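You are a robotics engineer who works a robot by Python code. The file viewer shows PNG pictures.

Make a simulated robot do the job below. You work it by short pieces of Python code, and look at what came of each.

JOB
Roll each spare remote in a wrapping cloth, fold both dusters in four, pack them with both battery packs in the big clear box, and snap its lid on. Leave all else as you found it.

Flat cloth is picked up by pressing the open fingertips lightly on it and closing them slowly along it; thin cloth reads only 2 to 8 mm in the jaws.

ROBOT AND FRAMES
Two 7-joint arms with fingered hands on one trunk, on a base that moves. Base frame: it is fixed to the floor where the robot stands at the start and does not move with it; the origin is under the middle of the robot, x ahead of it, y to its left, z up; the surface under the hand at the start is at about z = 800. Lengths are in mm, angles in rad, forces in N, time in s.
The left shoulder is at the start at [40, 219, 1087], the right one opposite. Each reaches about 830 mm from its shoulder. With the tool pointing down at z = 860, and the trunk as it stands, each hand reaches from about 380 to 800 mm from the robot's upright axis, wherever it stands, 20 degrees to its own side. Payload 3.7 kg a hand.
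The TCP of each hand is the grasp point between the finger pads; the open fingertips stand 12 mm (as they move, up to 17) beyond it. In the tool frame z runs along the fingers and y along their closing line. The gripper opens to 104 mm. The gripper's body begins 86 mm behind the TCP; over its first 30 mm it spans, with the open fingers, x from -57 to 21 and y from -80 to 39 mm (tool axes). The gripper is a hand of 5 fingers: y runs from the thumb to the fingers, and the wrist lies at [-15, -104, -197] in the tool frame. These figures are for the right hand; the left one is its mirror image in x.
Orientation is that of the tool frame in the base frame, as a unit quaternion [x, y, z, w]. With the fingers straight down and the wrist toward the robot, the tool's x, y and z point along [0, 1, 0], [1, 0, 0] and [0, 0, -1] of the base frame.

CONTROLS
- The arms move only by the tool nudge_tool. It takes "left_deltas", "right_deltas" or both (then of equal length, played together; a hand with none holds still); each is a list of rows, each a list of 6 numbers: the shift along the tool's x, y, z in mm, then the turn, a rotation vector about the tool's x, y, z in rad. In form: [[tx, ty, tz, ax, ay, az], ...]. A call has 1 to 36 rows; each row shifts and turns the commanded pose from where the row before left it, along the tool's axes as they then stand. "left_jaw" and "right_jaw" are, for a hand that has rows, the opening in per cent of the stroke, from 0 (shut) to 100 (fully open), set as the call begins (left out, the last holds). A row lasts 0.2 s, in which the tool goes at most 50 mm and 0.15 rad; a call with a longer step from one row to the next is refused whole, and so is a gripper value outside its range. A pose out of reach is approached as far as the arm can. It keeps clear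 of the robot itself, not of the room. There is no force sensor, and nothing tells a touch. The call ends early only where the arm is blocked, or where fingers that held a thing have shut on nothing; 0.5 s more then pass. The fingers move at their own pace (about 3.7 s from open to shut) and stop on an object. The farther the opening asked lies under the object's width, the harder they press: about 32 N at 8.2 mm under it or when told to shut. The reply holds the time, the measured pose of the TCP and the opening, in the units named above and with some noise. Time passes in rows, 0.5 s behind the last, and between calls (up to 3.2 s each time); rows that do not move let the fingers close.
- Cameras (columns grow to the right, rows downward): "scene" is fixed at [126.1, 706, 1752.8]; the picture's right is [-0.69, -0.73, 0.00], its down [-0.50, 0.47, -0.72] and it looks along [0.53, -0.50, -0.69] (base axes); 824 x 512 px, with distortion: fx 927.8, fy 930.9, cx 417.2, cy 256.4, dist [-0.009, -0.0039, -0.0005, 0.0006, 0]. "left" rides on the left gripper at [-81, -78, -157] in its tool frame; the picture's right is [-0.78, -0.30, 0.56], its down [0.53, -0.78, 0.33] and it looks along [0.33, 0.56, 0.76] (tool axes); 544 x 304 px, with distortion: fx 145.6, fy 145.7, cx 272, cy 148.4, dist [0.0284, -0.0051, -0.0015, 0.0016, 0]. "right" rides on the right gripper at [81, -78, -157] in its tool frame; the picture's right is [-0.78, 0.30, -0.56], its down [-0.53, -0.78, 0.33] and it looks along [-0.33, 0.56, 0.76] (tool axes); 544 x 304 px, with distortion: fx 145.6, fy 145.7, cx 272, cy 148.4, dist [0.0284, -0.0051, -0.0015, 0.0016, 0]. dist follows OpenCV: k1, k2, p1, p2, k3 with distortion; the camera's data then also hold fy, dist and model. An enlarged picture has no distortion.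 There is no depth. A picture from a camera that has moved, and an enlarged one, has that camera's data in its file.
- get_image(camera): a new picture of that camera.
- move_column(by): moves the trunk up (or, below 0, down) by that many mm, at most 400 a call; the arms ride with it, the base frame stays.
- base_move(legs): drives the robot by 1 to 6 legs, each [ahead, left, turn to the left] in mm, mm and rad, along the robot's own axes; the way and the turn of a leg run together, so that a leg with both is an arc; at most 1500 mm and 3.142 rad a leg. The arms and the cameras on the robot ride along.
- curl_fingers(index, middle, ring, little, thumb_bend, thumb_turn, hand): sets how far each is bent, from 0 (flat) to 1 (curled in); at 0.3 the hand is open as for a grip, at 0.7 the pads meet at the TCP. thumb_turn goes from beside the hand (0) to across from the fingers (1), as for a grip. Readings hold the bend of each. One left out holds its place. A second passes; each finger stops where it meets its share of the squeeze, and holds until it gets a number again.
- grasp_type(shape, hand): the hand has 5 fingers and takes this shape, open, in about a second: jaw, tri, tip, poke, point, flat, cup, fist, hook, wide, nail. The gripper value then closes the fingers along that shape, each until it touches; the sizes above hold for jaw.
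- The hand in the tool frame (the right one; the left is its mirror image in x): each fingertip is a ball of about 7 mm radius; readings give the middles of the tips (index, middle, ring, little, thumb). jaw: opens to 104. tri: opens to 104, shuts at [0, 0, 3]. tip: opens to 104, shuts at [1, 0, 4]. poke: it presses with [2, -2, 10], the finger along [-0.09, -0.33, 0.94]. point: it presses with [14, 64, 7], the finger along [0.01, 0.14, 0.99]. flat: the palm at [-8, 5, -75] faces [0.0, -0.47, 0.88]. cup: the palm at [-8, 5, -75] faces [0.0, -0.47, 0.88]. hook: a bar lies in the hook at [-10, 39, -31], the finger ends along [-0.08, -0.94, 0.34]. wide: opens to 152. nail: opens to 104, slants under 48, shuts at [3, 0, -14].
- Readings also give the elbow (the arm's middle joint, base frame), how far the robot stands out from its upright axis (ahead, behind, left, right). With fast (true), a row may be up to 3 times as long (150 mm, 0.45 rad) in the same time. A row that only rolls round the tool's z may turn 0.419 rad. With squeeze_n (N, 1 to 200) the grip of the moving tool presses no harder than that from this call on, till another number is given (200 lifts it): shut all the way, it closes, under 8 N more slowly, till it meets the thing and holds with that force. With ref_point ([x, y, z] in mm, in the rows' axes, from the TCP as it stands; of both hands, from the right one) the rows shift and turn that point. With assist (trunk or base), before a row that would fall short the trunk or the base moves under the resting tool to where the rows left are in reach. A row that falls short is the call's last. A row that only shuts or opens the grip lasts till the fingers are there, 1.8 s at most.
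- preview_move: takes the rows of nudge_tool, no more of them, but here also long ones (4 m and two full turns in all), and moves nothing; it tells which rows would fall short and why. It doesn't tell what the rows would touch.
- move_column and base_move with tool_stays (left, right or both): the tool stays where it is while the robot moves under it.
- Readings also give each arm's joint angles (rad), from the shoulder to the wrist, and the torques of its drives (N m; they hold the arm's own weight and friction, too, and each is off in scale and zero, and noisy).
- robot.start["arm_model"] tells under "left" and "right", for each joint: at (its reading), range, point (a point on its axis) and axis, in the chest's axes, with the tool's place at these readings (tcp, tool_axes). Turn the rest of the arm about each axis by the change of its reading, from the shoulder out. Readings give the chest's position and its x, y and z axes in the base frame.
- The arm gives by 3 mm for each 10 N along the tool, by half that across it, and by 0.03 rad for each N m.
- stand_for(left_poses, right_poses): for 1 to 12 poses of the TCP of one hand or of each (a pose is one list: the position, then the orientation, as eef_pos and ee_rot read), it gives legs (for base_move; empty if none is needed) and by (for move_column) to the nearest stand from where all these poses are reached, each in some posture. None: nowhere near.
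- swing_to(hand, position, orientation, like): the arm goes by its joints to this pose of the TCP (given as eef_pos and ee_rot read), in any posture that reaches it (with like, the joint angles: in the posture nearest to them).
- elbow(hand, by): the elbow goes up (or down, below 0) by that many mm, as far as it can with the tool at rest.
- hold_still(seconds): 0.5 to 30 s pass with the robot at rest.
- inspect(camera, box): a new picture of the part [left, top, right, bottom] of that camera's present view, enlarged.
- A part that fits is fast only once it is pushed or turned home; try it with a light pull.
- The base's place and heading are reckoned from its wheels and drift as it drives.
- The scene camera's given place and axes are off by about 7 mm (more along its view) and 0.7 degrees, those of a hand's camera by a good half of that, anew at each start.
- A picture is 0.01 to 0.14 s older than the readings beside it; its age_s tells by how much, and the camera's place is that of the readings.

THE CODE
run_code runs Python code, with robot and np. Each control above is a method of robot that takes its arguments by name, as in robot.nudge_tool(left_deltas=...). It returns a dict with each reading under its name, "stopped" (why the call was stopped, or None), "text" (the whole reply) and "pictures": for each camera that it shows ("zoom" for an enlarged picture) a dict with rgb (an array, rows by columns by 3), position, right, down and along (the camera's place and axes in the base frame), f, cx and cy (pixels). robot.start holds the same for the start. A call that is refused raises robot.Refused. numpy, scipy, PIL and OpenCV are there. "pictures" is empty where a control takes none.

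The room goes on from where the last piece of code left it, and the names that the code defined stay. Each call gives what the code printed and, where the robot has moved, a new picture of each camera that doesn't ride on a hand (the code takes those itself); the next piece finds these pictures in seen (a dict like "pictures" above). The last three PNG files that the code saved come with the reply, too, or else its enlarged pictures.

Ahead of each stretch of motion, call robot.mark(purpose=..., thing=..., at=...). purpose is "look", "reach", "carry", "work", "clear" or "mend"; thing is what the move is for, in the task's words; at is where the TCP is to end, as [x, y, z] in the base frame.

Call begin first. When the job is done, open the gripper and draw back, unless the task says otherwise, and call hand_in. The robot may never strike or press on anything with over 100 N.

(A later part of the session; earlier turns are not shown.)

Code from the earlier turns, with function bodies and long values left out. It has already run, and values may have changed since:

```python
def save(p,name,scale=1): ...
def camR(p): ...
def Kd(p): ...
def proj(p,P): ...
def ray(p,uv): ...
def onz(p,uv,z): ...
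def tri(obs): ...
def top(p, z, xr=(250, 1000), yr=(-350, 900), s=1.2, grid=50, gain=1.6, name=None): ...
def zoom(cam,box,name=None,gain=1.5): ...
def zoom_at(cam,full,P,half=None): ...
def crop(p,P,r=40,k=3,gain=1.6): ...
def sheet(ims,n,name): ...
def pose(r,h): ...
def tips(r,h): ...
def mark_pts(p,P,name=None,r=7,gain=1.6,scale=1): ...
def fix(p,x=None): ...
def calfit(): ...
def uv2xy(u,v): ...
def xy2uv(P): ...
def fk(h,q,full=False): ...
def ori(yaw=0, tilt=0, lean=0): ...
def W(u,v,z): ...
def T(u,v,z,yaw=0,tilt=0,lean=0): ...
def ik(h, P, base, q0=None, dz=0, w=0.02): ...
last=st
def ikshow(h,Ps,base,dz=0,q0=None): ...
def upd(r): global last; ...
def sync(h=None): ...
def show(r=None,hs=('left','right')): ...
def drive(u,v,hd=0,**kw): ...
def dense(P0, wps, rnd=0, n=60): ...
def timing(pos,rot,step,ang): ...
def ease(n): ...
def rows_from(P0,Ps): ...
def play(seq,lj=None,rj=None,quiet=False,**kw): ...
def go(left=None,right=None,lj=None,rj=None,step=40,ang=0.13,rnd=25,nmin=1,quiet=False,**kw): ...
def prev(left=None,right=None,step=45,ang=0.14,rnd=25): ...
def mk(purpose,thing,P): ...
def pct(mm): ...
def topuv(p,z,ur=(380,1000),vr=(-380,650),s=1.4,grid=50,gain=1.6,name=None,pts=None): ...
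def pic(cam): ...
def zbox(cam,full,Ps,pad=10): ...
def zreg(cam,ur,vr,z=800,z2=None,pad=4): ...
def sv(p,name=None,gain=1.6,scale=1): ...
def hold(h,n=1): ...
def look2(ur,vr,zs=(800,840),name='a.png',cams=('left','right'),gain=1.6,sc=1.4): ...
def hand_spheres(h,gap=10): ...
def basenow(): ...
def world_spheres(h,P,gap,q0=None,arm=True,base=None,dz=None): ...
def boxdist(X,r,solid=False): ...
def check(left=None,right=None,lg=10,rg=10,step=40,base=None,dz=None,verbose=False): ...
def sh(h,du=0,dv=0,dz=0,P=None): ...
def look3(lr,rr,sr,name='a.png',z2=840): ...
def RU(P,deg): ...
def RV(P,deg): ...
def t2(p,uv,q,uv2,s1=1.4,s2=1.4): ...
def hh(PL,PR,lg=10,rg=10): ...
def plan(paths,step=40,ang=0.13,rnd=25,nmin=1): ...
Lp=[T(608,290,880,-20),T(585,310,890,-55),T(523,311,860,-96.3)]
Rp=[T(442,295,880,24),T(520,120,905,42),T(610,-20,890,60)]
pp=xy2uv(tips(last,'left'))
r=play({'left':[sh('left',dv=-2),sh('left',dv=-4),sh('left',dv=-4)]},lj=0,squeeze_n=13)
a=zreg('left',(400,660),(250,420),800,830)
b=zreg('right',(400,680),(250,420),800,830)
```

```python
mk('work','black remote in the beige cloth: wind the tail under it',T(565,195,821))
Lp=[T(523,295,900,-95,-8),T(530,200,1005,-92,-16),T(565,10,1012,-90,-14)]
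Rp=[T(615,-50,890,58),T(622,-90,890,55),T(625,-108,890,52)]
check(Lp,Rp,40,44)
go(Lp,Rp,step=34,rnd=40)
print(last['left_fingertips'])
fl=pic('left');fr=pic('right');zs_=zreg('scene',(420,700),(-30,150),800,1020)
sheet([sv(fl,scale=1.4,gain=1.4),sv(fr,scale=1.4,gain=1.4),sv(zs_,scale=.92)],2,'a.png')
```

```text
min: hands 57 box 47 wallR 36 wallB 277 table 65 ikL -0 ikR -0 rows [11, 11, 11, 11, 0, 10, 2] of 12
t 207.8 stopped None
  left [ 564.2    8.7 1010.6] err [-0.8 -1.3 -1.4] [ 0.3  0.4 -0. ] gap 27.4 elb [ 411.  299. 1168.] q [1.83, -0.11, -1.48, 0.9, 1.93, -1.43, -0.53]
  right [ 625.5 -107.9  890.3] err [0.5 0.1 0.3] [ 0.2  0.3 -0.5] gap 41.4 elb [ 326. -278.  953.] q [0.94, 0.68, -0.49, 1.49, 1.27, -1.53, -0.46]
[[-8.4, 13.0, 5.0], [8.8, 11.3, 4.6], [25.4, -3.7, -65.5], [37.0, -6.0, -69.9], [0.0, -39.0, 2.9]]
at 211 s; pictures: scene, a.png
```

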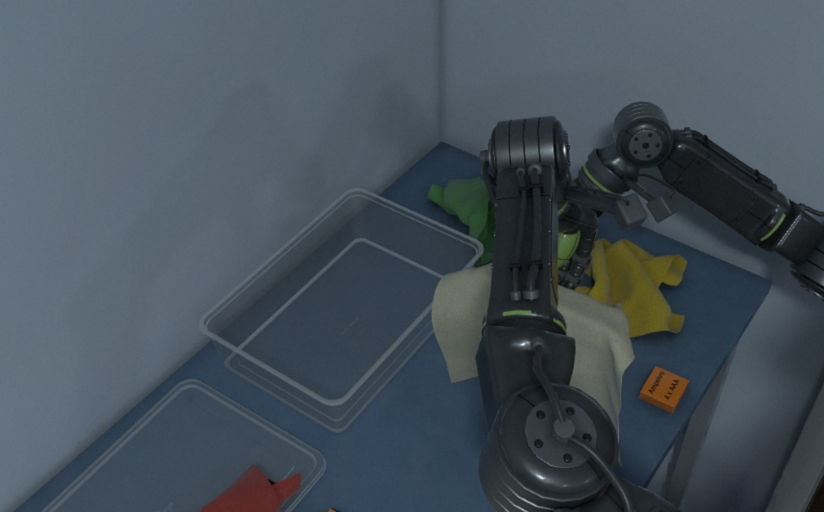

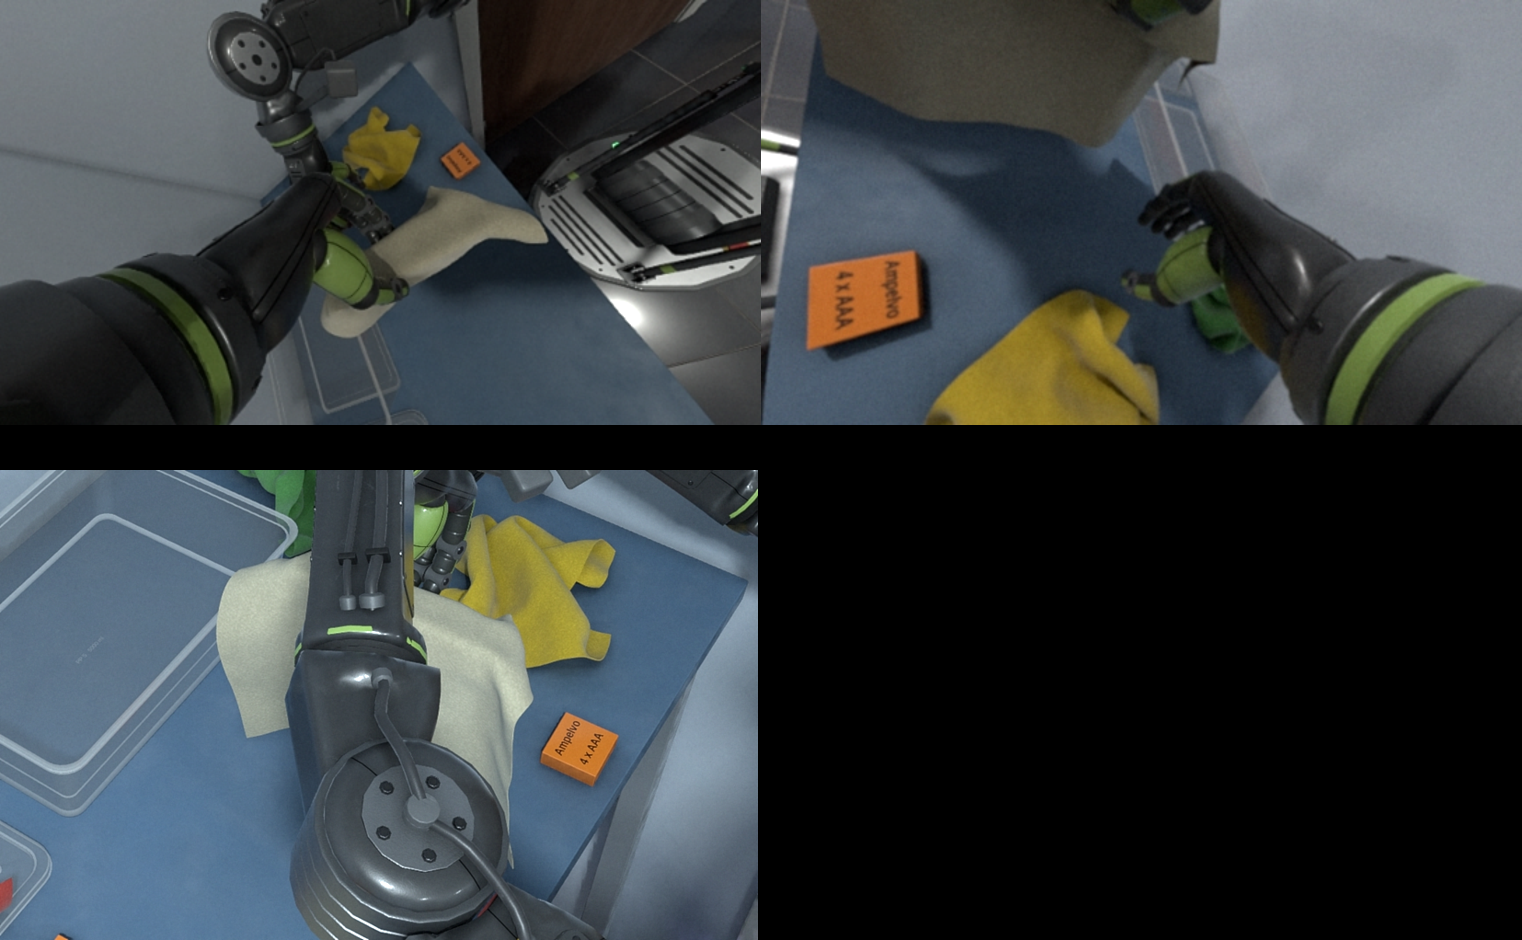

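```python
Lp=[T(565,6,985,-94,-12),T(565,50,958,-95,-10),T(566,180,842,-95.7,-2),T(566,192,820.5,-95.7,0)]
go(Lp,step=26,rnd=14)
print(last['left_fingertips'])
o=look3(((420,700),(0,260)),((420,700),(0,260)),((420,710),(-10,260)),z2=830)
pp=xy2uv(tips(last,'left'))
sheet([topuv(o[c],805,(400,720),(10,260),s=2.0,grid=20,gain=1.3,pts=pp) for c in o],3,'b.png')
```

```text
t 217.3 stopped None
  left [564.9 191.9 820.6] err [-1.1 -0.1  0.1] [0.3 0.  0.3] gap 27.4 elb [ 383.  503. 1034.] q [1.37, 0.55, -1.48, 1.43, 1.91, -1.12, -0.94]
[[-8.4, 13.0, 5.0], [8.8, 11.3, 4.6], [25.4, -3.7, -65.5], [37.0, -6.0, -69.9], [0.0, -39.0, 2.9]]
at 218 s; pictures: scene, a.png, b.png
```

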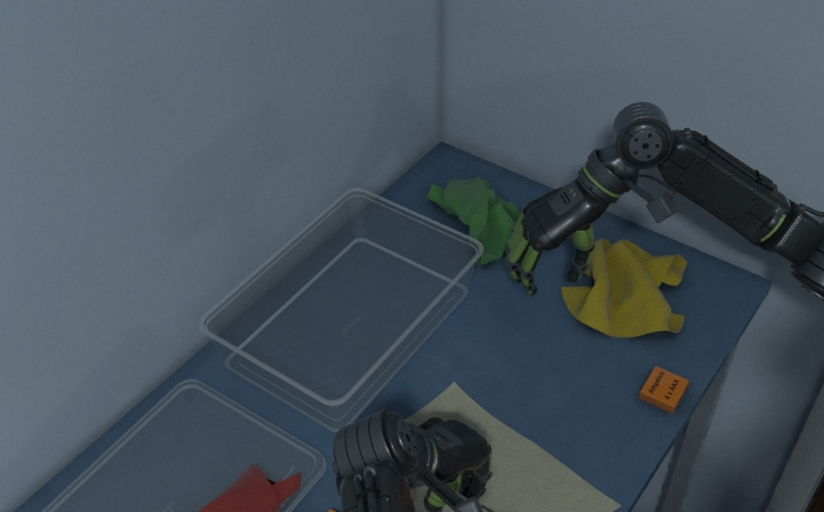

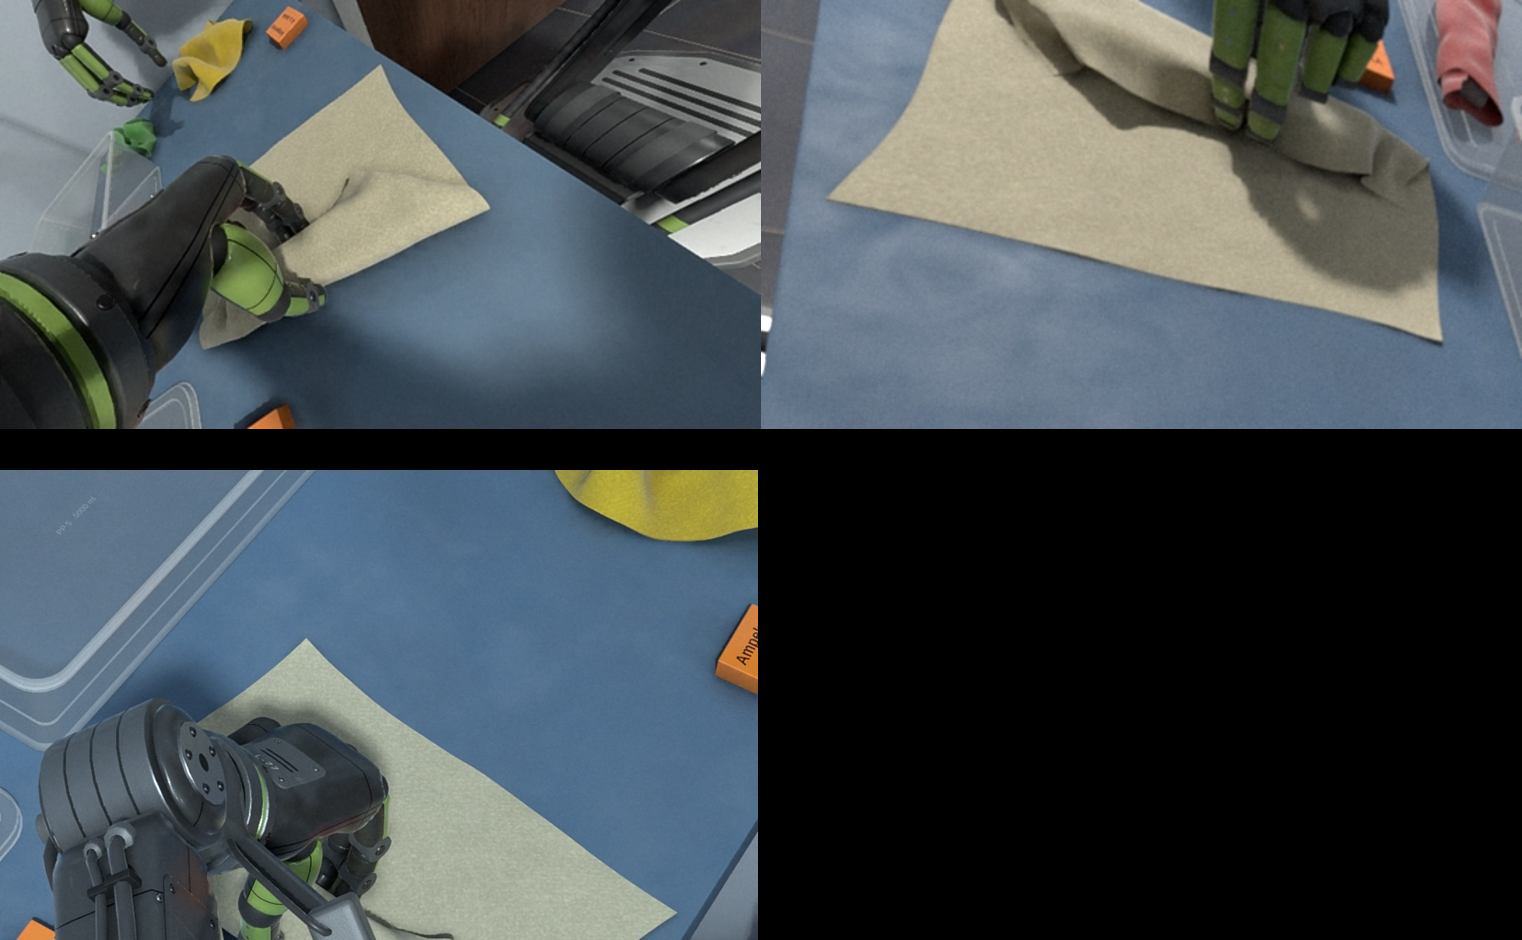

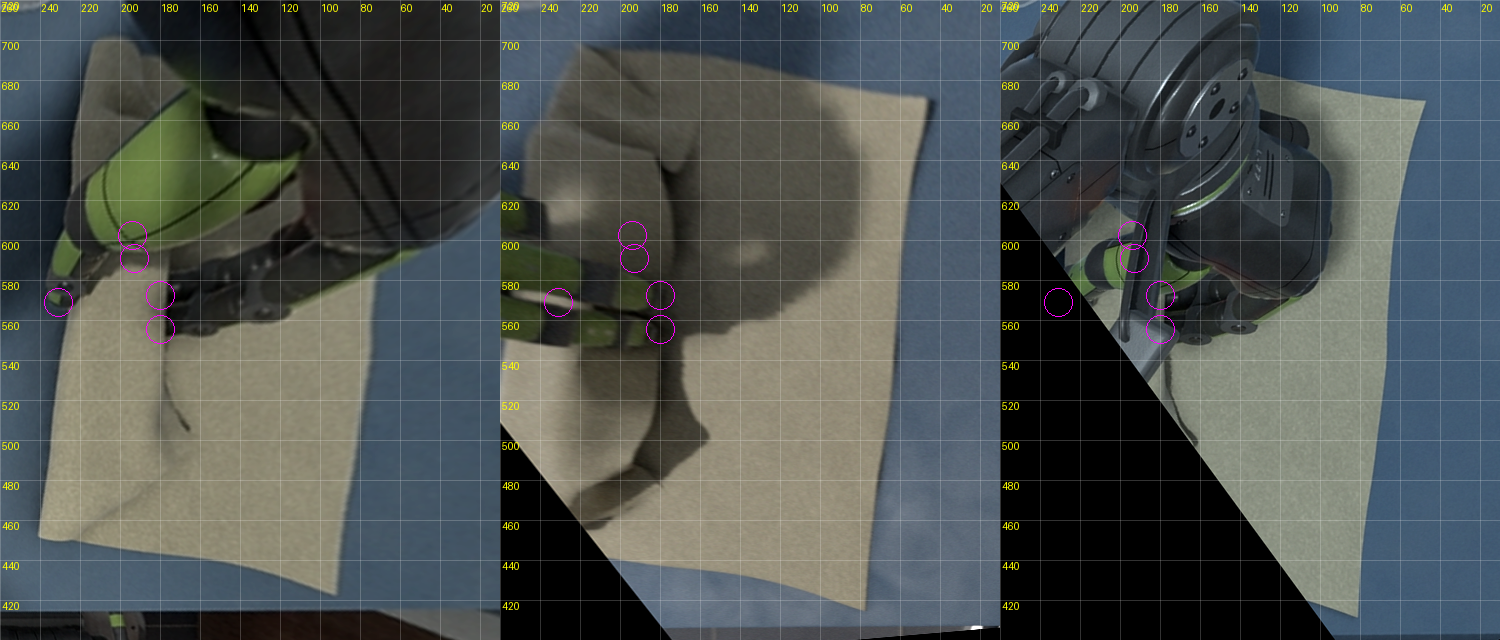

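```python
mk('clear','black remote in the beige cloth',T(566,205,870))
r=play({'left':[sh('left',dv=3),sh('left',dv=6),sh('left',dv=9),sh('left',dv=12),sh('left',dv=12)]},lj=pct(56),quiet=True)
mk('reach','corners of the beige cloth tail',T(466,103,813))
Lp=[T(565,204,872,-94),T(500,140,880,-45),T(466,103,850,-16)];Rp=[T(628,-80,892,48),T(636,20,885,25),T(635,70,850,12)]
check(Lp,Rp,46,46)
print(hh(T(483,105,813,-16),T(618,68,811,12)),hh(RU(T(483,250,830,-16),-30),RU(T(625,240,830,12),-30)))
go(Lp,Rp,lj=pct(46),rj=pct(45),rnd=25)
a=zreg('left',(410,530),(60,170),800,810);b=zreg('right',(570,700),(30,240),800,810)
pp=np.vstack([xy2uv(tips(last,h)) for h in ('left','right')])
sheet([topuv(p,803,(400,710),(20,260),s=2.3,grid=20,gain=1.3,pts=pp) for p in (a,b,pic('left'))],3,'b.png')
```

```text
min: hands 40 box 32 wallR 40 wallB 270 table 63 ikL -0 ikR -0 rows [10, 10, 0, 6, 12, 5, 1] of 13
22.55813401116957 26.6511614233044
t 222.7 stopped None
  left [465.6 102.9 848. ] err [-0.4 -0.1 -2. ] [0.  0.3 0.2] gap 45.9 elb [ 415.  435. 1066.] q [1.5, 0.32, -1.66, 2.12, 0.81, -1.5, 1.57]
  right [634.2  70.8 848.9] err [-0.8  0.8 -1.1] [ 0.3  0.2 -0.6] gap 43.3 elb [ 363. -163.  912.] q [0.92, 0.29, -0.76, 1.66, 0.5, -1.57, 0.59]
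at 223 s; pictures: scene, b.png
```

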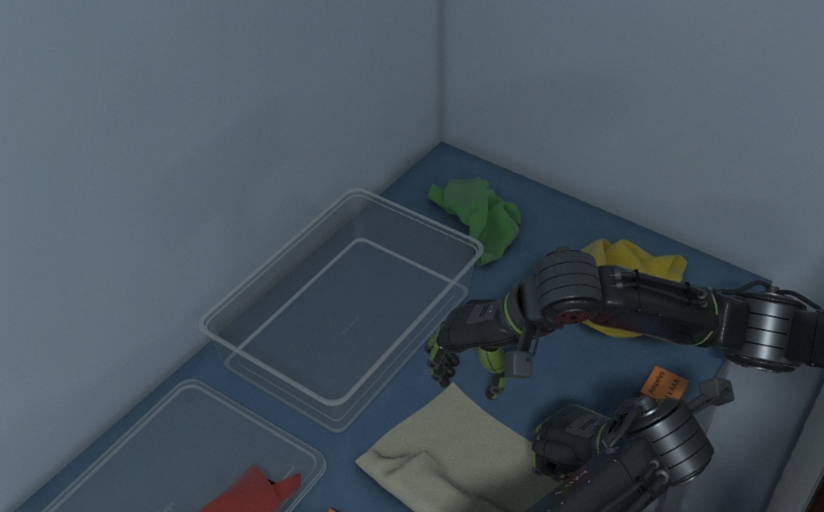

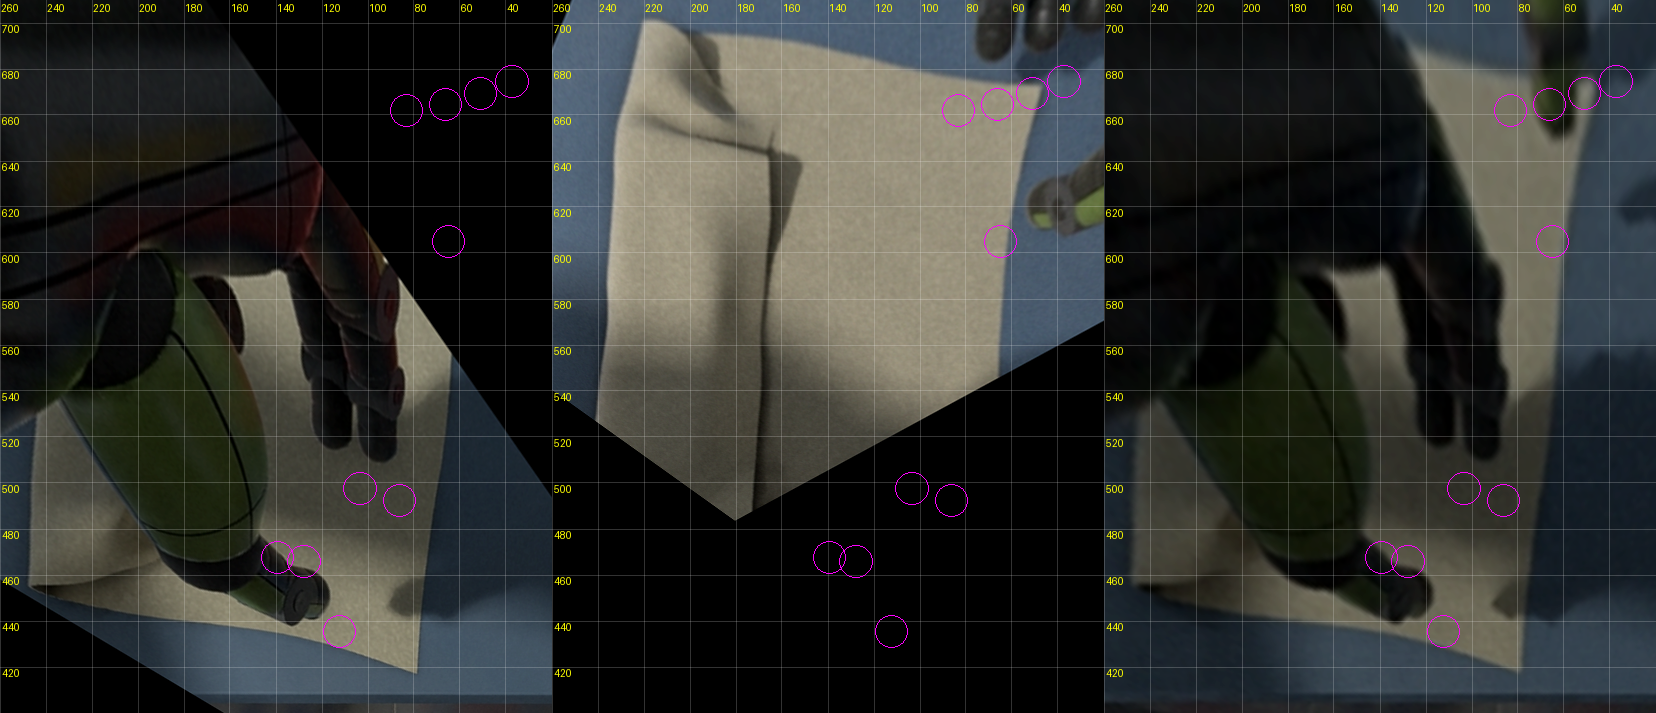

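```python
go([T(466,94,824,-16),T(466,94,813.2,-16)],[T(635,71,822,12),T(635,71,810.8,12)],step=14,rnd=4)
```

```text
t 224.1 stopped None
  left [465.5  93.7 813.6] err [-0.5 -0.3  0.4] [-0.4  0.3  0.2] gap 45.9 elb [ 415.  424. 1042.] q [1.43, 0.29, -1.71, 2.08, 0.71, -1.47, 1.59]
  right [634.9  71.8 812.7] err [-0.1  0.8  1.9] [-0.   0.2 -0.2] gap 44.0 elb [ 351. -163.  896.] q [0.85, 0.3, -0.78, 1.63, 0.45, -1.49, 0.59]
at 224 s; pictures: scene
```

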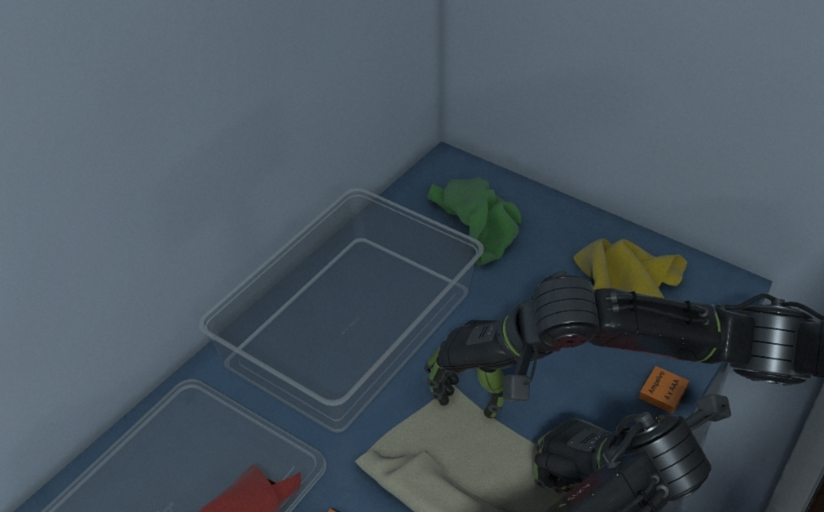

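```python
def pinch2(dl,dr,n=8,sq=7):
    seq={}
    if dl is not None: Ls=[sh('left',*(np.array(dl)*k/n)) for k in range(1,n+1)]; seq['left']=Ls+[Ls[-1]]
    if dr is not None: Rs=[sh('right',*(np.array(dr)*k/n)) for k in range(1,n+1)]; seq['right']=Rs+[Rs[-1]]
    r=play(seq,lj=0 if dl is not None else None,rj=0 if dr is not None else None,squeeze_n=sq)
    for h in seq:
        t=np.array(last[h+'_fingertips']); print(h,'sep',(t[:2,1]-t[4,1]).round(1),t[[0,1,4]].tolist())
    return r
pinch2((16,-4,-0.3),(-16,-2,0))
a=zreg('left',(430,530),(50,140),800,830);b=zreg('right',(570,680),(30,120),800,830)
sheet([sv(a,scale=1.4,gain=1.5),sv(b,scale=1.4,gain=1.5)],2,'a.png')
```

```text
t 226.4 stopped None
  left [482.1  89.5 814.7] err [ 0.1 -0.5  1.8] [-0.3  0.3  0.2] gap 0.0 elb [ 417.  422. 1049.] q [1.46, 0.28, -1.72, 2.01, 0.74, -1.42, 1.56]
  right [618.5  70.  812.8] err [-0.5  1.   2. ] [ 0.3  0.1 -0.2] gap 0.0 elb [ 345. -168.  890.] q [0.83, 0.31, -0.78, 1.7, 0.45, -1.53, 0.62]
left sep [22.3 13.4] [[-9.2, 15.2, 4.2], [8.4, 6.3, 5.3], [0.4, -7.1, 3.5]]
right sep [13.7 13.8] [[6.5, 3.2, 3.2], [-11.1, 3.3, 3.8], [0.2, -10.5, 2.9]]
at 226 s; pictures: scene, a.png
```

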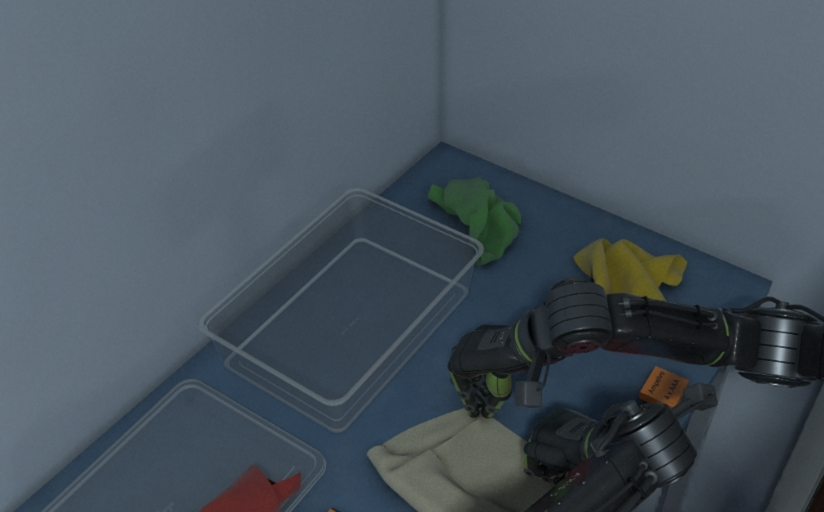

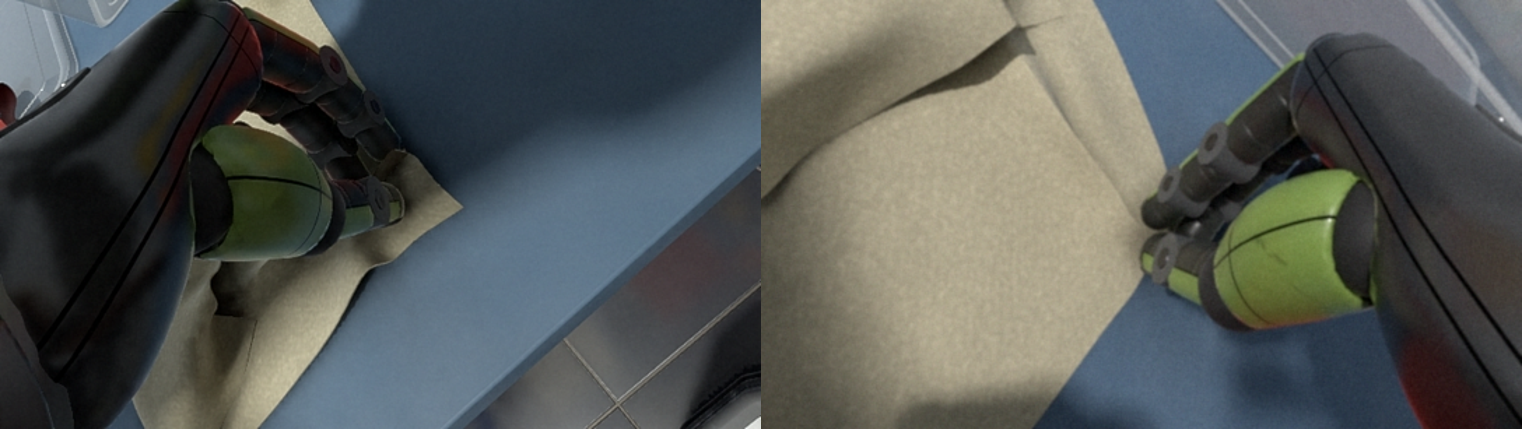

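```python
mk('work','beige wrapping cloth: tail over the top',T(494,256,835))
Lp=[T(484,108,858,-16),RU(T(488,160,884,-16),-8),RU(T(492,215,872,-16),-20),RU(T(494,250,840,-16),-30)]
Rp=[T(620,92,860,12),RU(T(624,150,890,12),-8),RU(T(628,210,878,12),-20),RU(T(630,252,840,12),-30)]
check(Lp,Rp); prev(Lp,Rp)
go(Lp,Rp,step=20,ang=0.11,rnd=20)
for h in ('left','right'): print(last[h+'_fingertips'])
o=look3(((430,640),(150,290)),((500,710),(150,290)),((480,720),(120,290)),z2=840)
```

```text
min: hands 25 box 48 wallR 152 wallB 291 table 52 ikL -0 ikR -6 rows [0, 6, 0, 7, 0, 5, 7] of 8
7 rows: every row is in reach
left fingertips at the last pose, as now bent (base frame): [[457.0, 321.0, 843.0], [451.0, 336.0, 832.0], [435.0, 381.0, 874.0], [435.0, 393.0, 874.0], [437.0, 330.0, 835.0]]
right fingertips at the last pose, as now bent (base frame): [[576.0, 362.0, 833.0], [582.0, 349.0, 841.0], [585.0, 337.0, 853.0], [591.0, 332.0, 870.0], [565.0, 353.0, 838.0]]
t 230.4 stopped None
  left [493.8 249.9 839.2] err [-0.2 -0.1 -0.8] [0.1 0.2 0.3] gap 0.0 elb [ 250.  633. 1039.] q [1.24, 1.14, -1.57, 2.23, 0.77, -0.6, 1.3]
  right [628.8 252.6 839.3] err [-1.2  0.6 -0.7] [-0.1  0.3 -0.5] gap 0.0 elb [ 392.   57. 1049.] q [1.44, -0.4, -1.57, 0.75, 0.73, -1.55, 0.79]
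[[-8.9, 9.6, 2.7], [9.2, 5.6, 5.0], [24.8, -3.7, -65.8], [36.9, -4.7, -70.6], [-0.9, -4.4, 2.3]]
[[6.5, 3.2, 3.2], [-11.1, 3.3, 3.8], [-26.6, -0.2, 0.2], [-42.2, 1.8, -11.7], [0.2, -10.5, 2.9]]
at 230 s; pictures: scene, a.png
```

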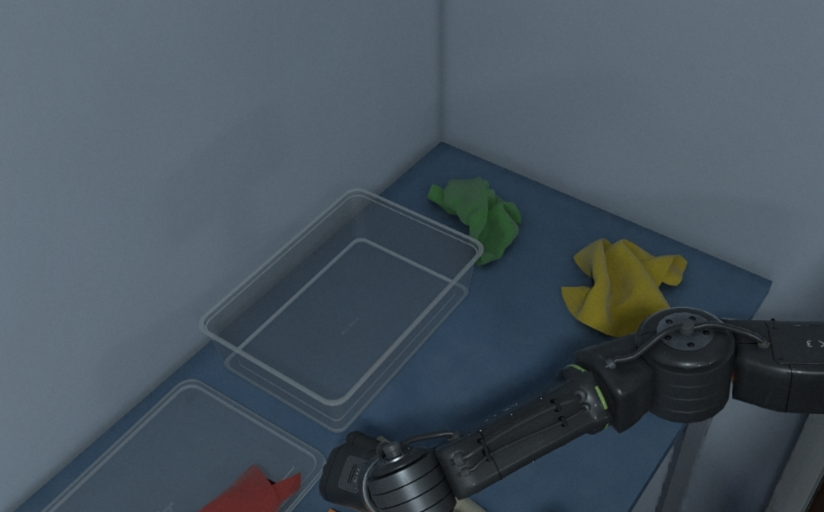

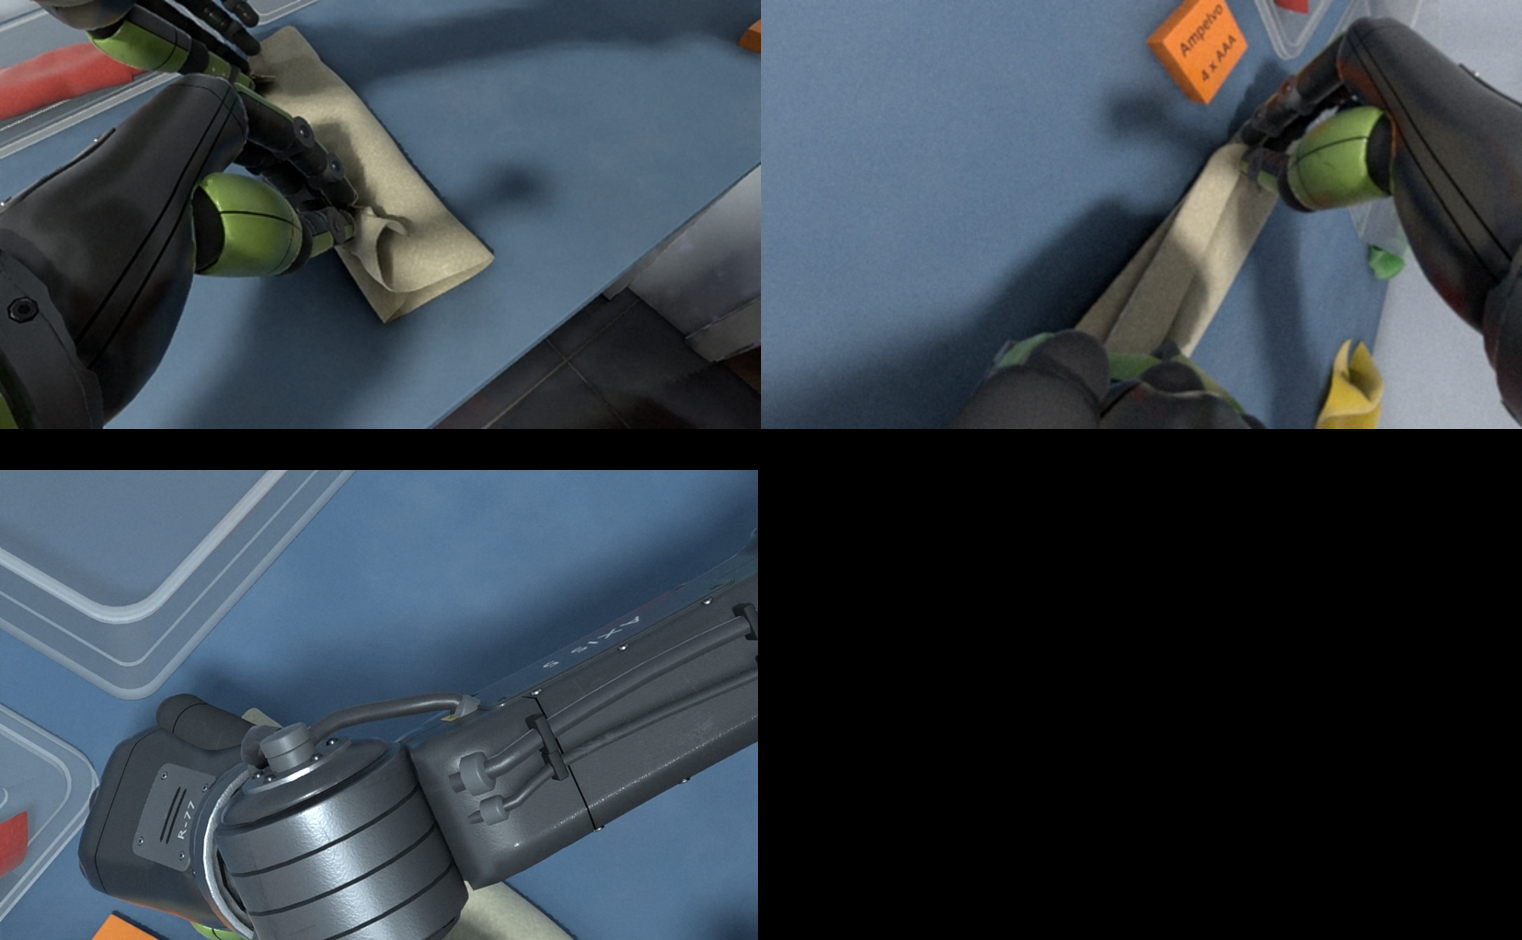

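```python
pp=np.vstack([xy2uv(tips(last,h)) for h in ('left','right')])
sheet([topuv(o[c],820,(420,720),(150,320),s=3,grid=20,gain=1.5,pts=pp) for c in 'lr'],2,'b.png')
print(xy2uv(o['l']['position']),xy2uv(o['r']['position']))
```

```text
[ 396.79993734  279.13713427 1003.        ] [535.69760131 385.02650552 944.9       ]
at 230 s; pictures: b.png
```

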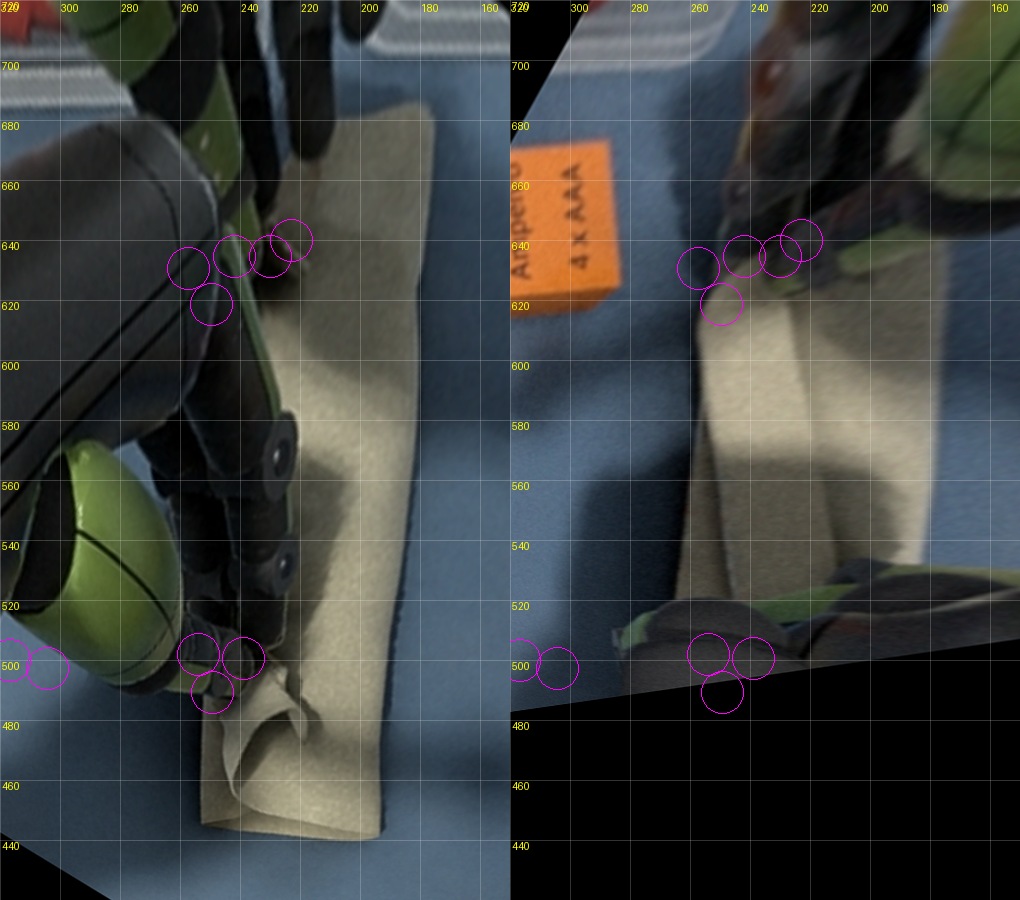

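```python
import inspect as _i
show()
```

```text
t 230.4 stopped None
  left [493.8 249.9 839.2] err [-0.2 -0.1 -0.8] [0.1 0.2 0.3] gap 0.0 elb [ 250.  633. 1039.] q [1.24, 1.14, -1.57, 2.23, 0.77, -0.6, 1.3]
  right [628.8 252.6 839.3] err [-1.2  0.6 -0.7] [-0.1  0.3 -0.5] gap 0.0 elb [ 392.   57. 1049.] q [1.44, -0.4, -1.57, 0.75, 0.73, -1.55, 0.79]
at 230 s; pictures: none, as the robot has not moved
```

```python
o=look3(((430,720),(150,330)),((430,720),(150,330)),((430,760),(100,330)),'a.png',850)
S=pic('scene'); sv(S,'b.png',scale=1.6)
sheet([sv(pic('left'),scale=1.5),sv(pic('right'),scale=1.5)],2,'c.png')
```

```text
at 230 s; pictures: a.png, b.png, c.png
```

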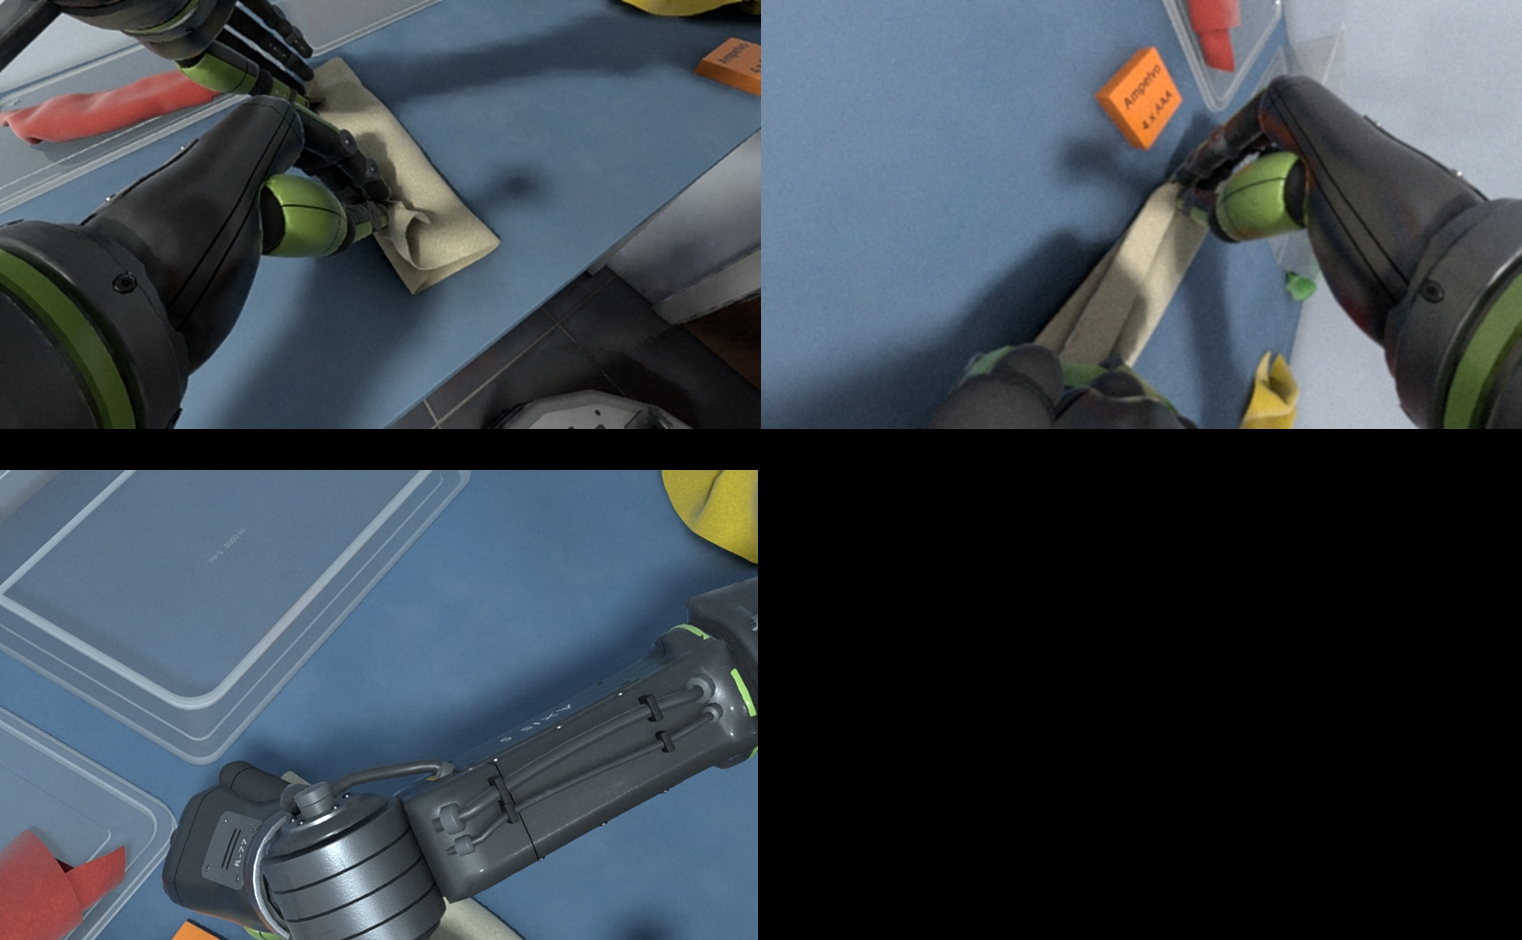

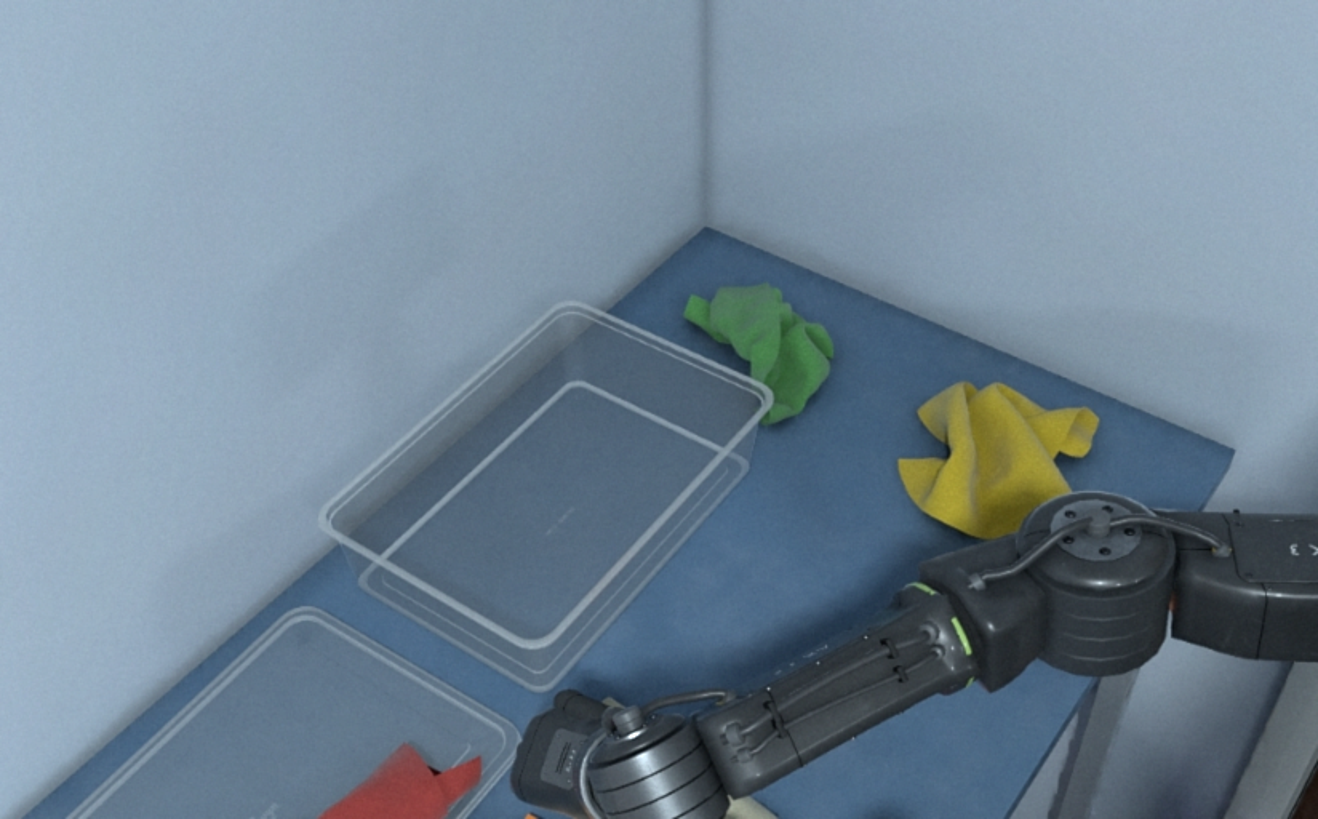

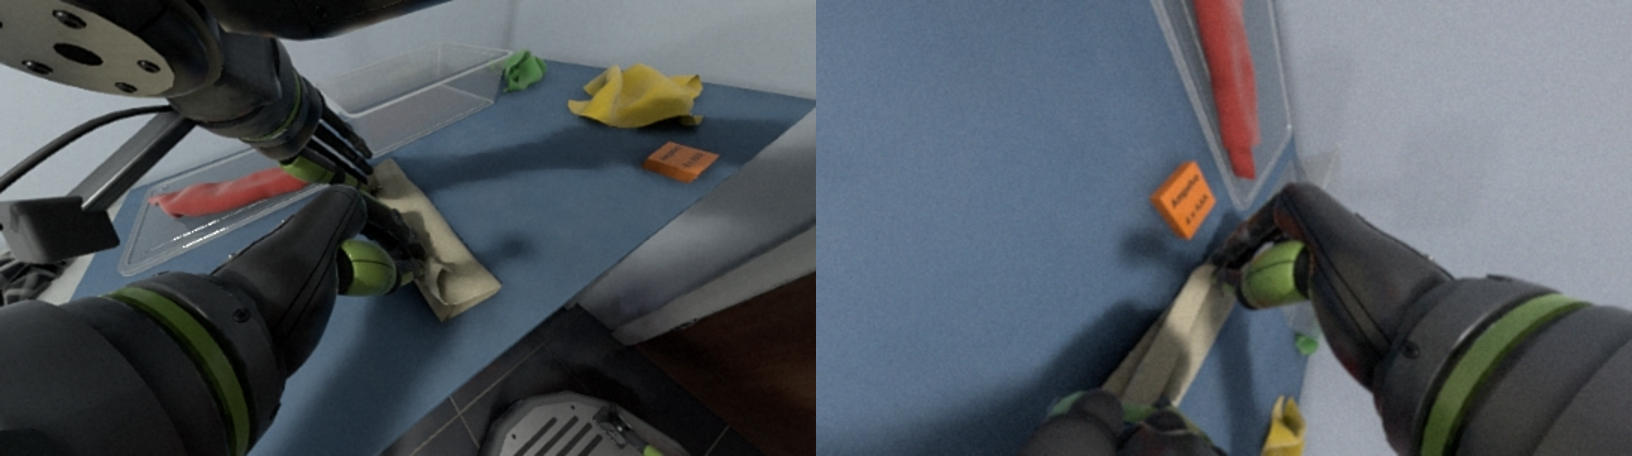

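```python
L=pic('left');R=pic('right')
zl=zbox('left',L,[W(440,170,800),W(440,280,800),W(560,170,840),W(560,280,840)],4)
zr=zbox('right',R,[W(500,190,800),W(500,290,800),W(690,190,840),W(690,290,840)],4)
sheet([sv(zl,scale=1.5,gain=1.8),sv(zr,scale=1.5,gain=1.8)],2,'a.png')
sheet([topuv(o['l'],818,(420,720),(140,340),s=2.6,grid=20,gain=1.8),topuv(o['r'],818,(420,720),(140,340),s=2.6,grid=20,gain=1.8)],2,'b.png')
for h in ('left','right'): print(h,tips(last,h).round(0).tolist())
print(xy2uv(L['position']),xy2uv(R['position']))
```

```text
left [[451.0, 322.0, 842.0], [450.0, 337.0, 831.0], [437.0, 386.0, 884.0], [437.0, 399.0, 882.0], [439.0, 330.0, 837.0]]
right [[576.0, 363.0, 833.0], [583.0, 348.0, 841.0], [585.0, 337.0, 852.0], [591.0, 331.0, 870.0], [566.0, 353.0, 838.0]]
[ 396.79993734  279.13713427 1003.        ] [535.69760131 385.02650552 944.9       ]
at 230 s; pictures: a.png, b.png
```

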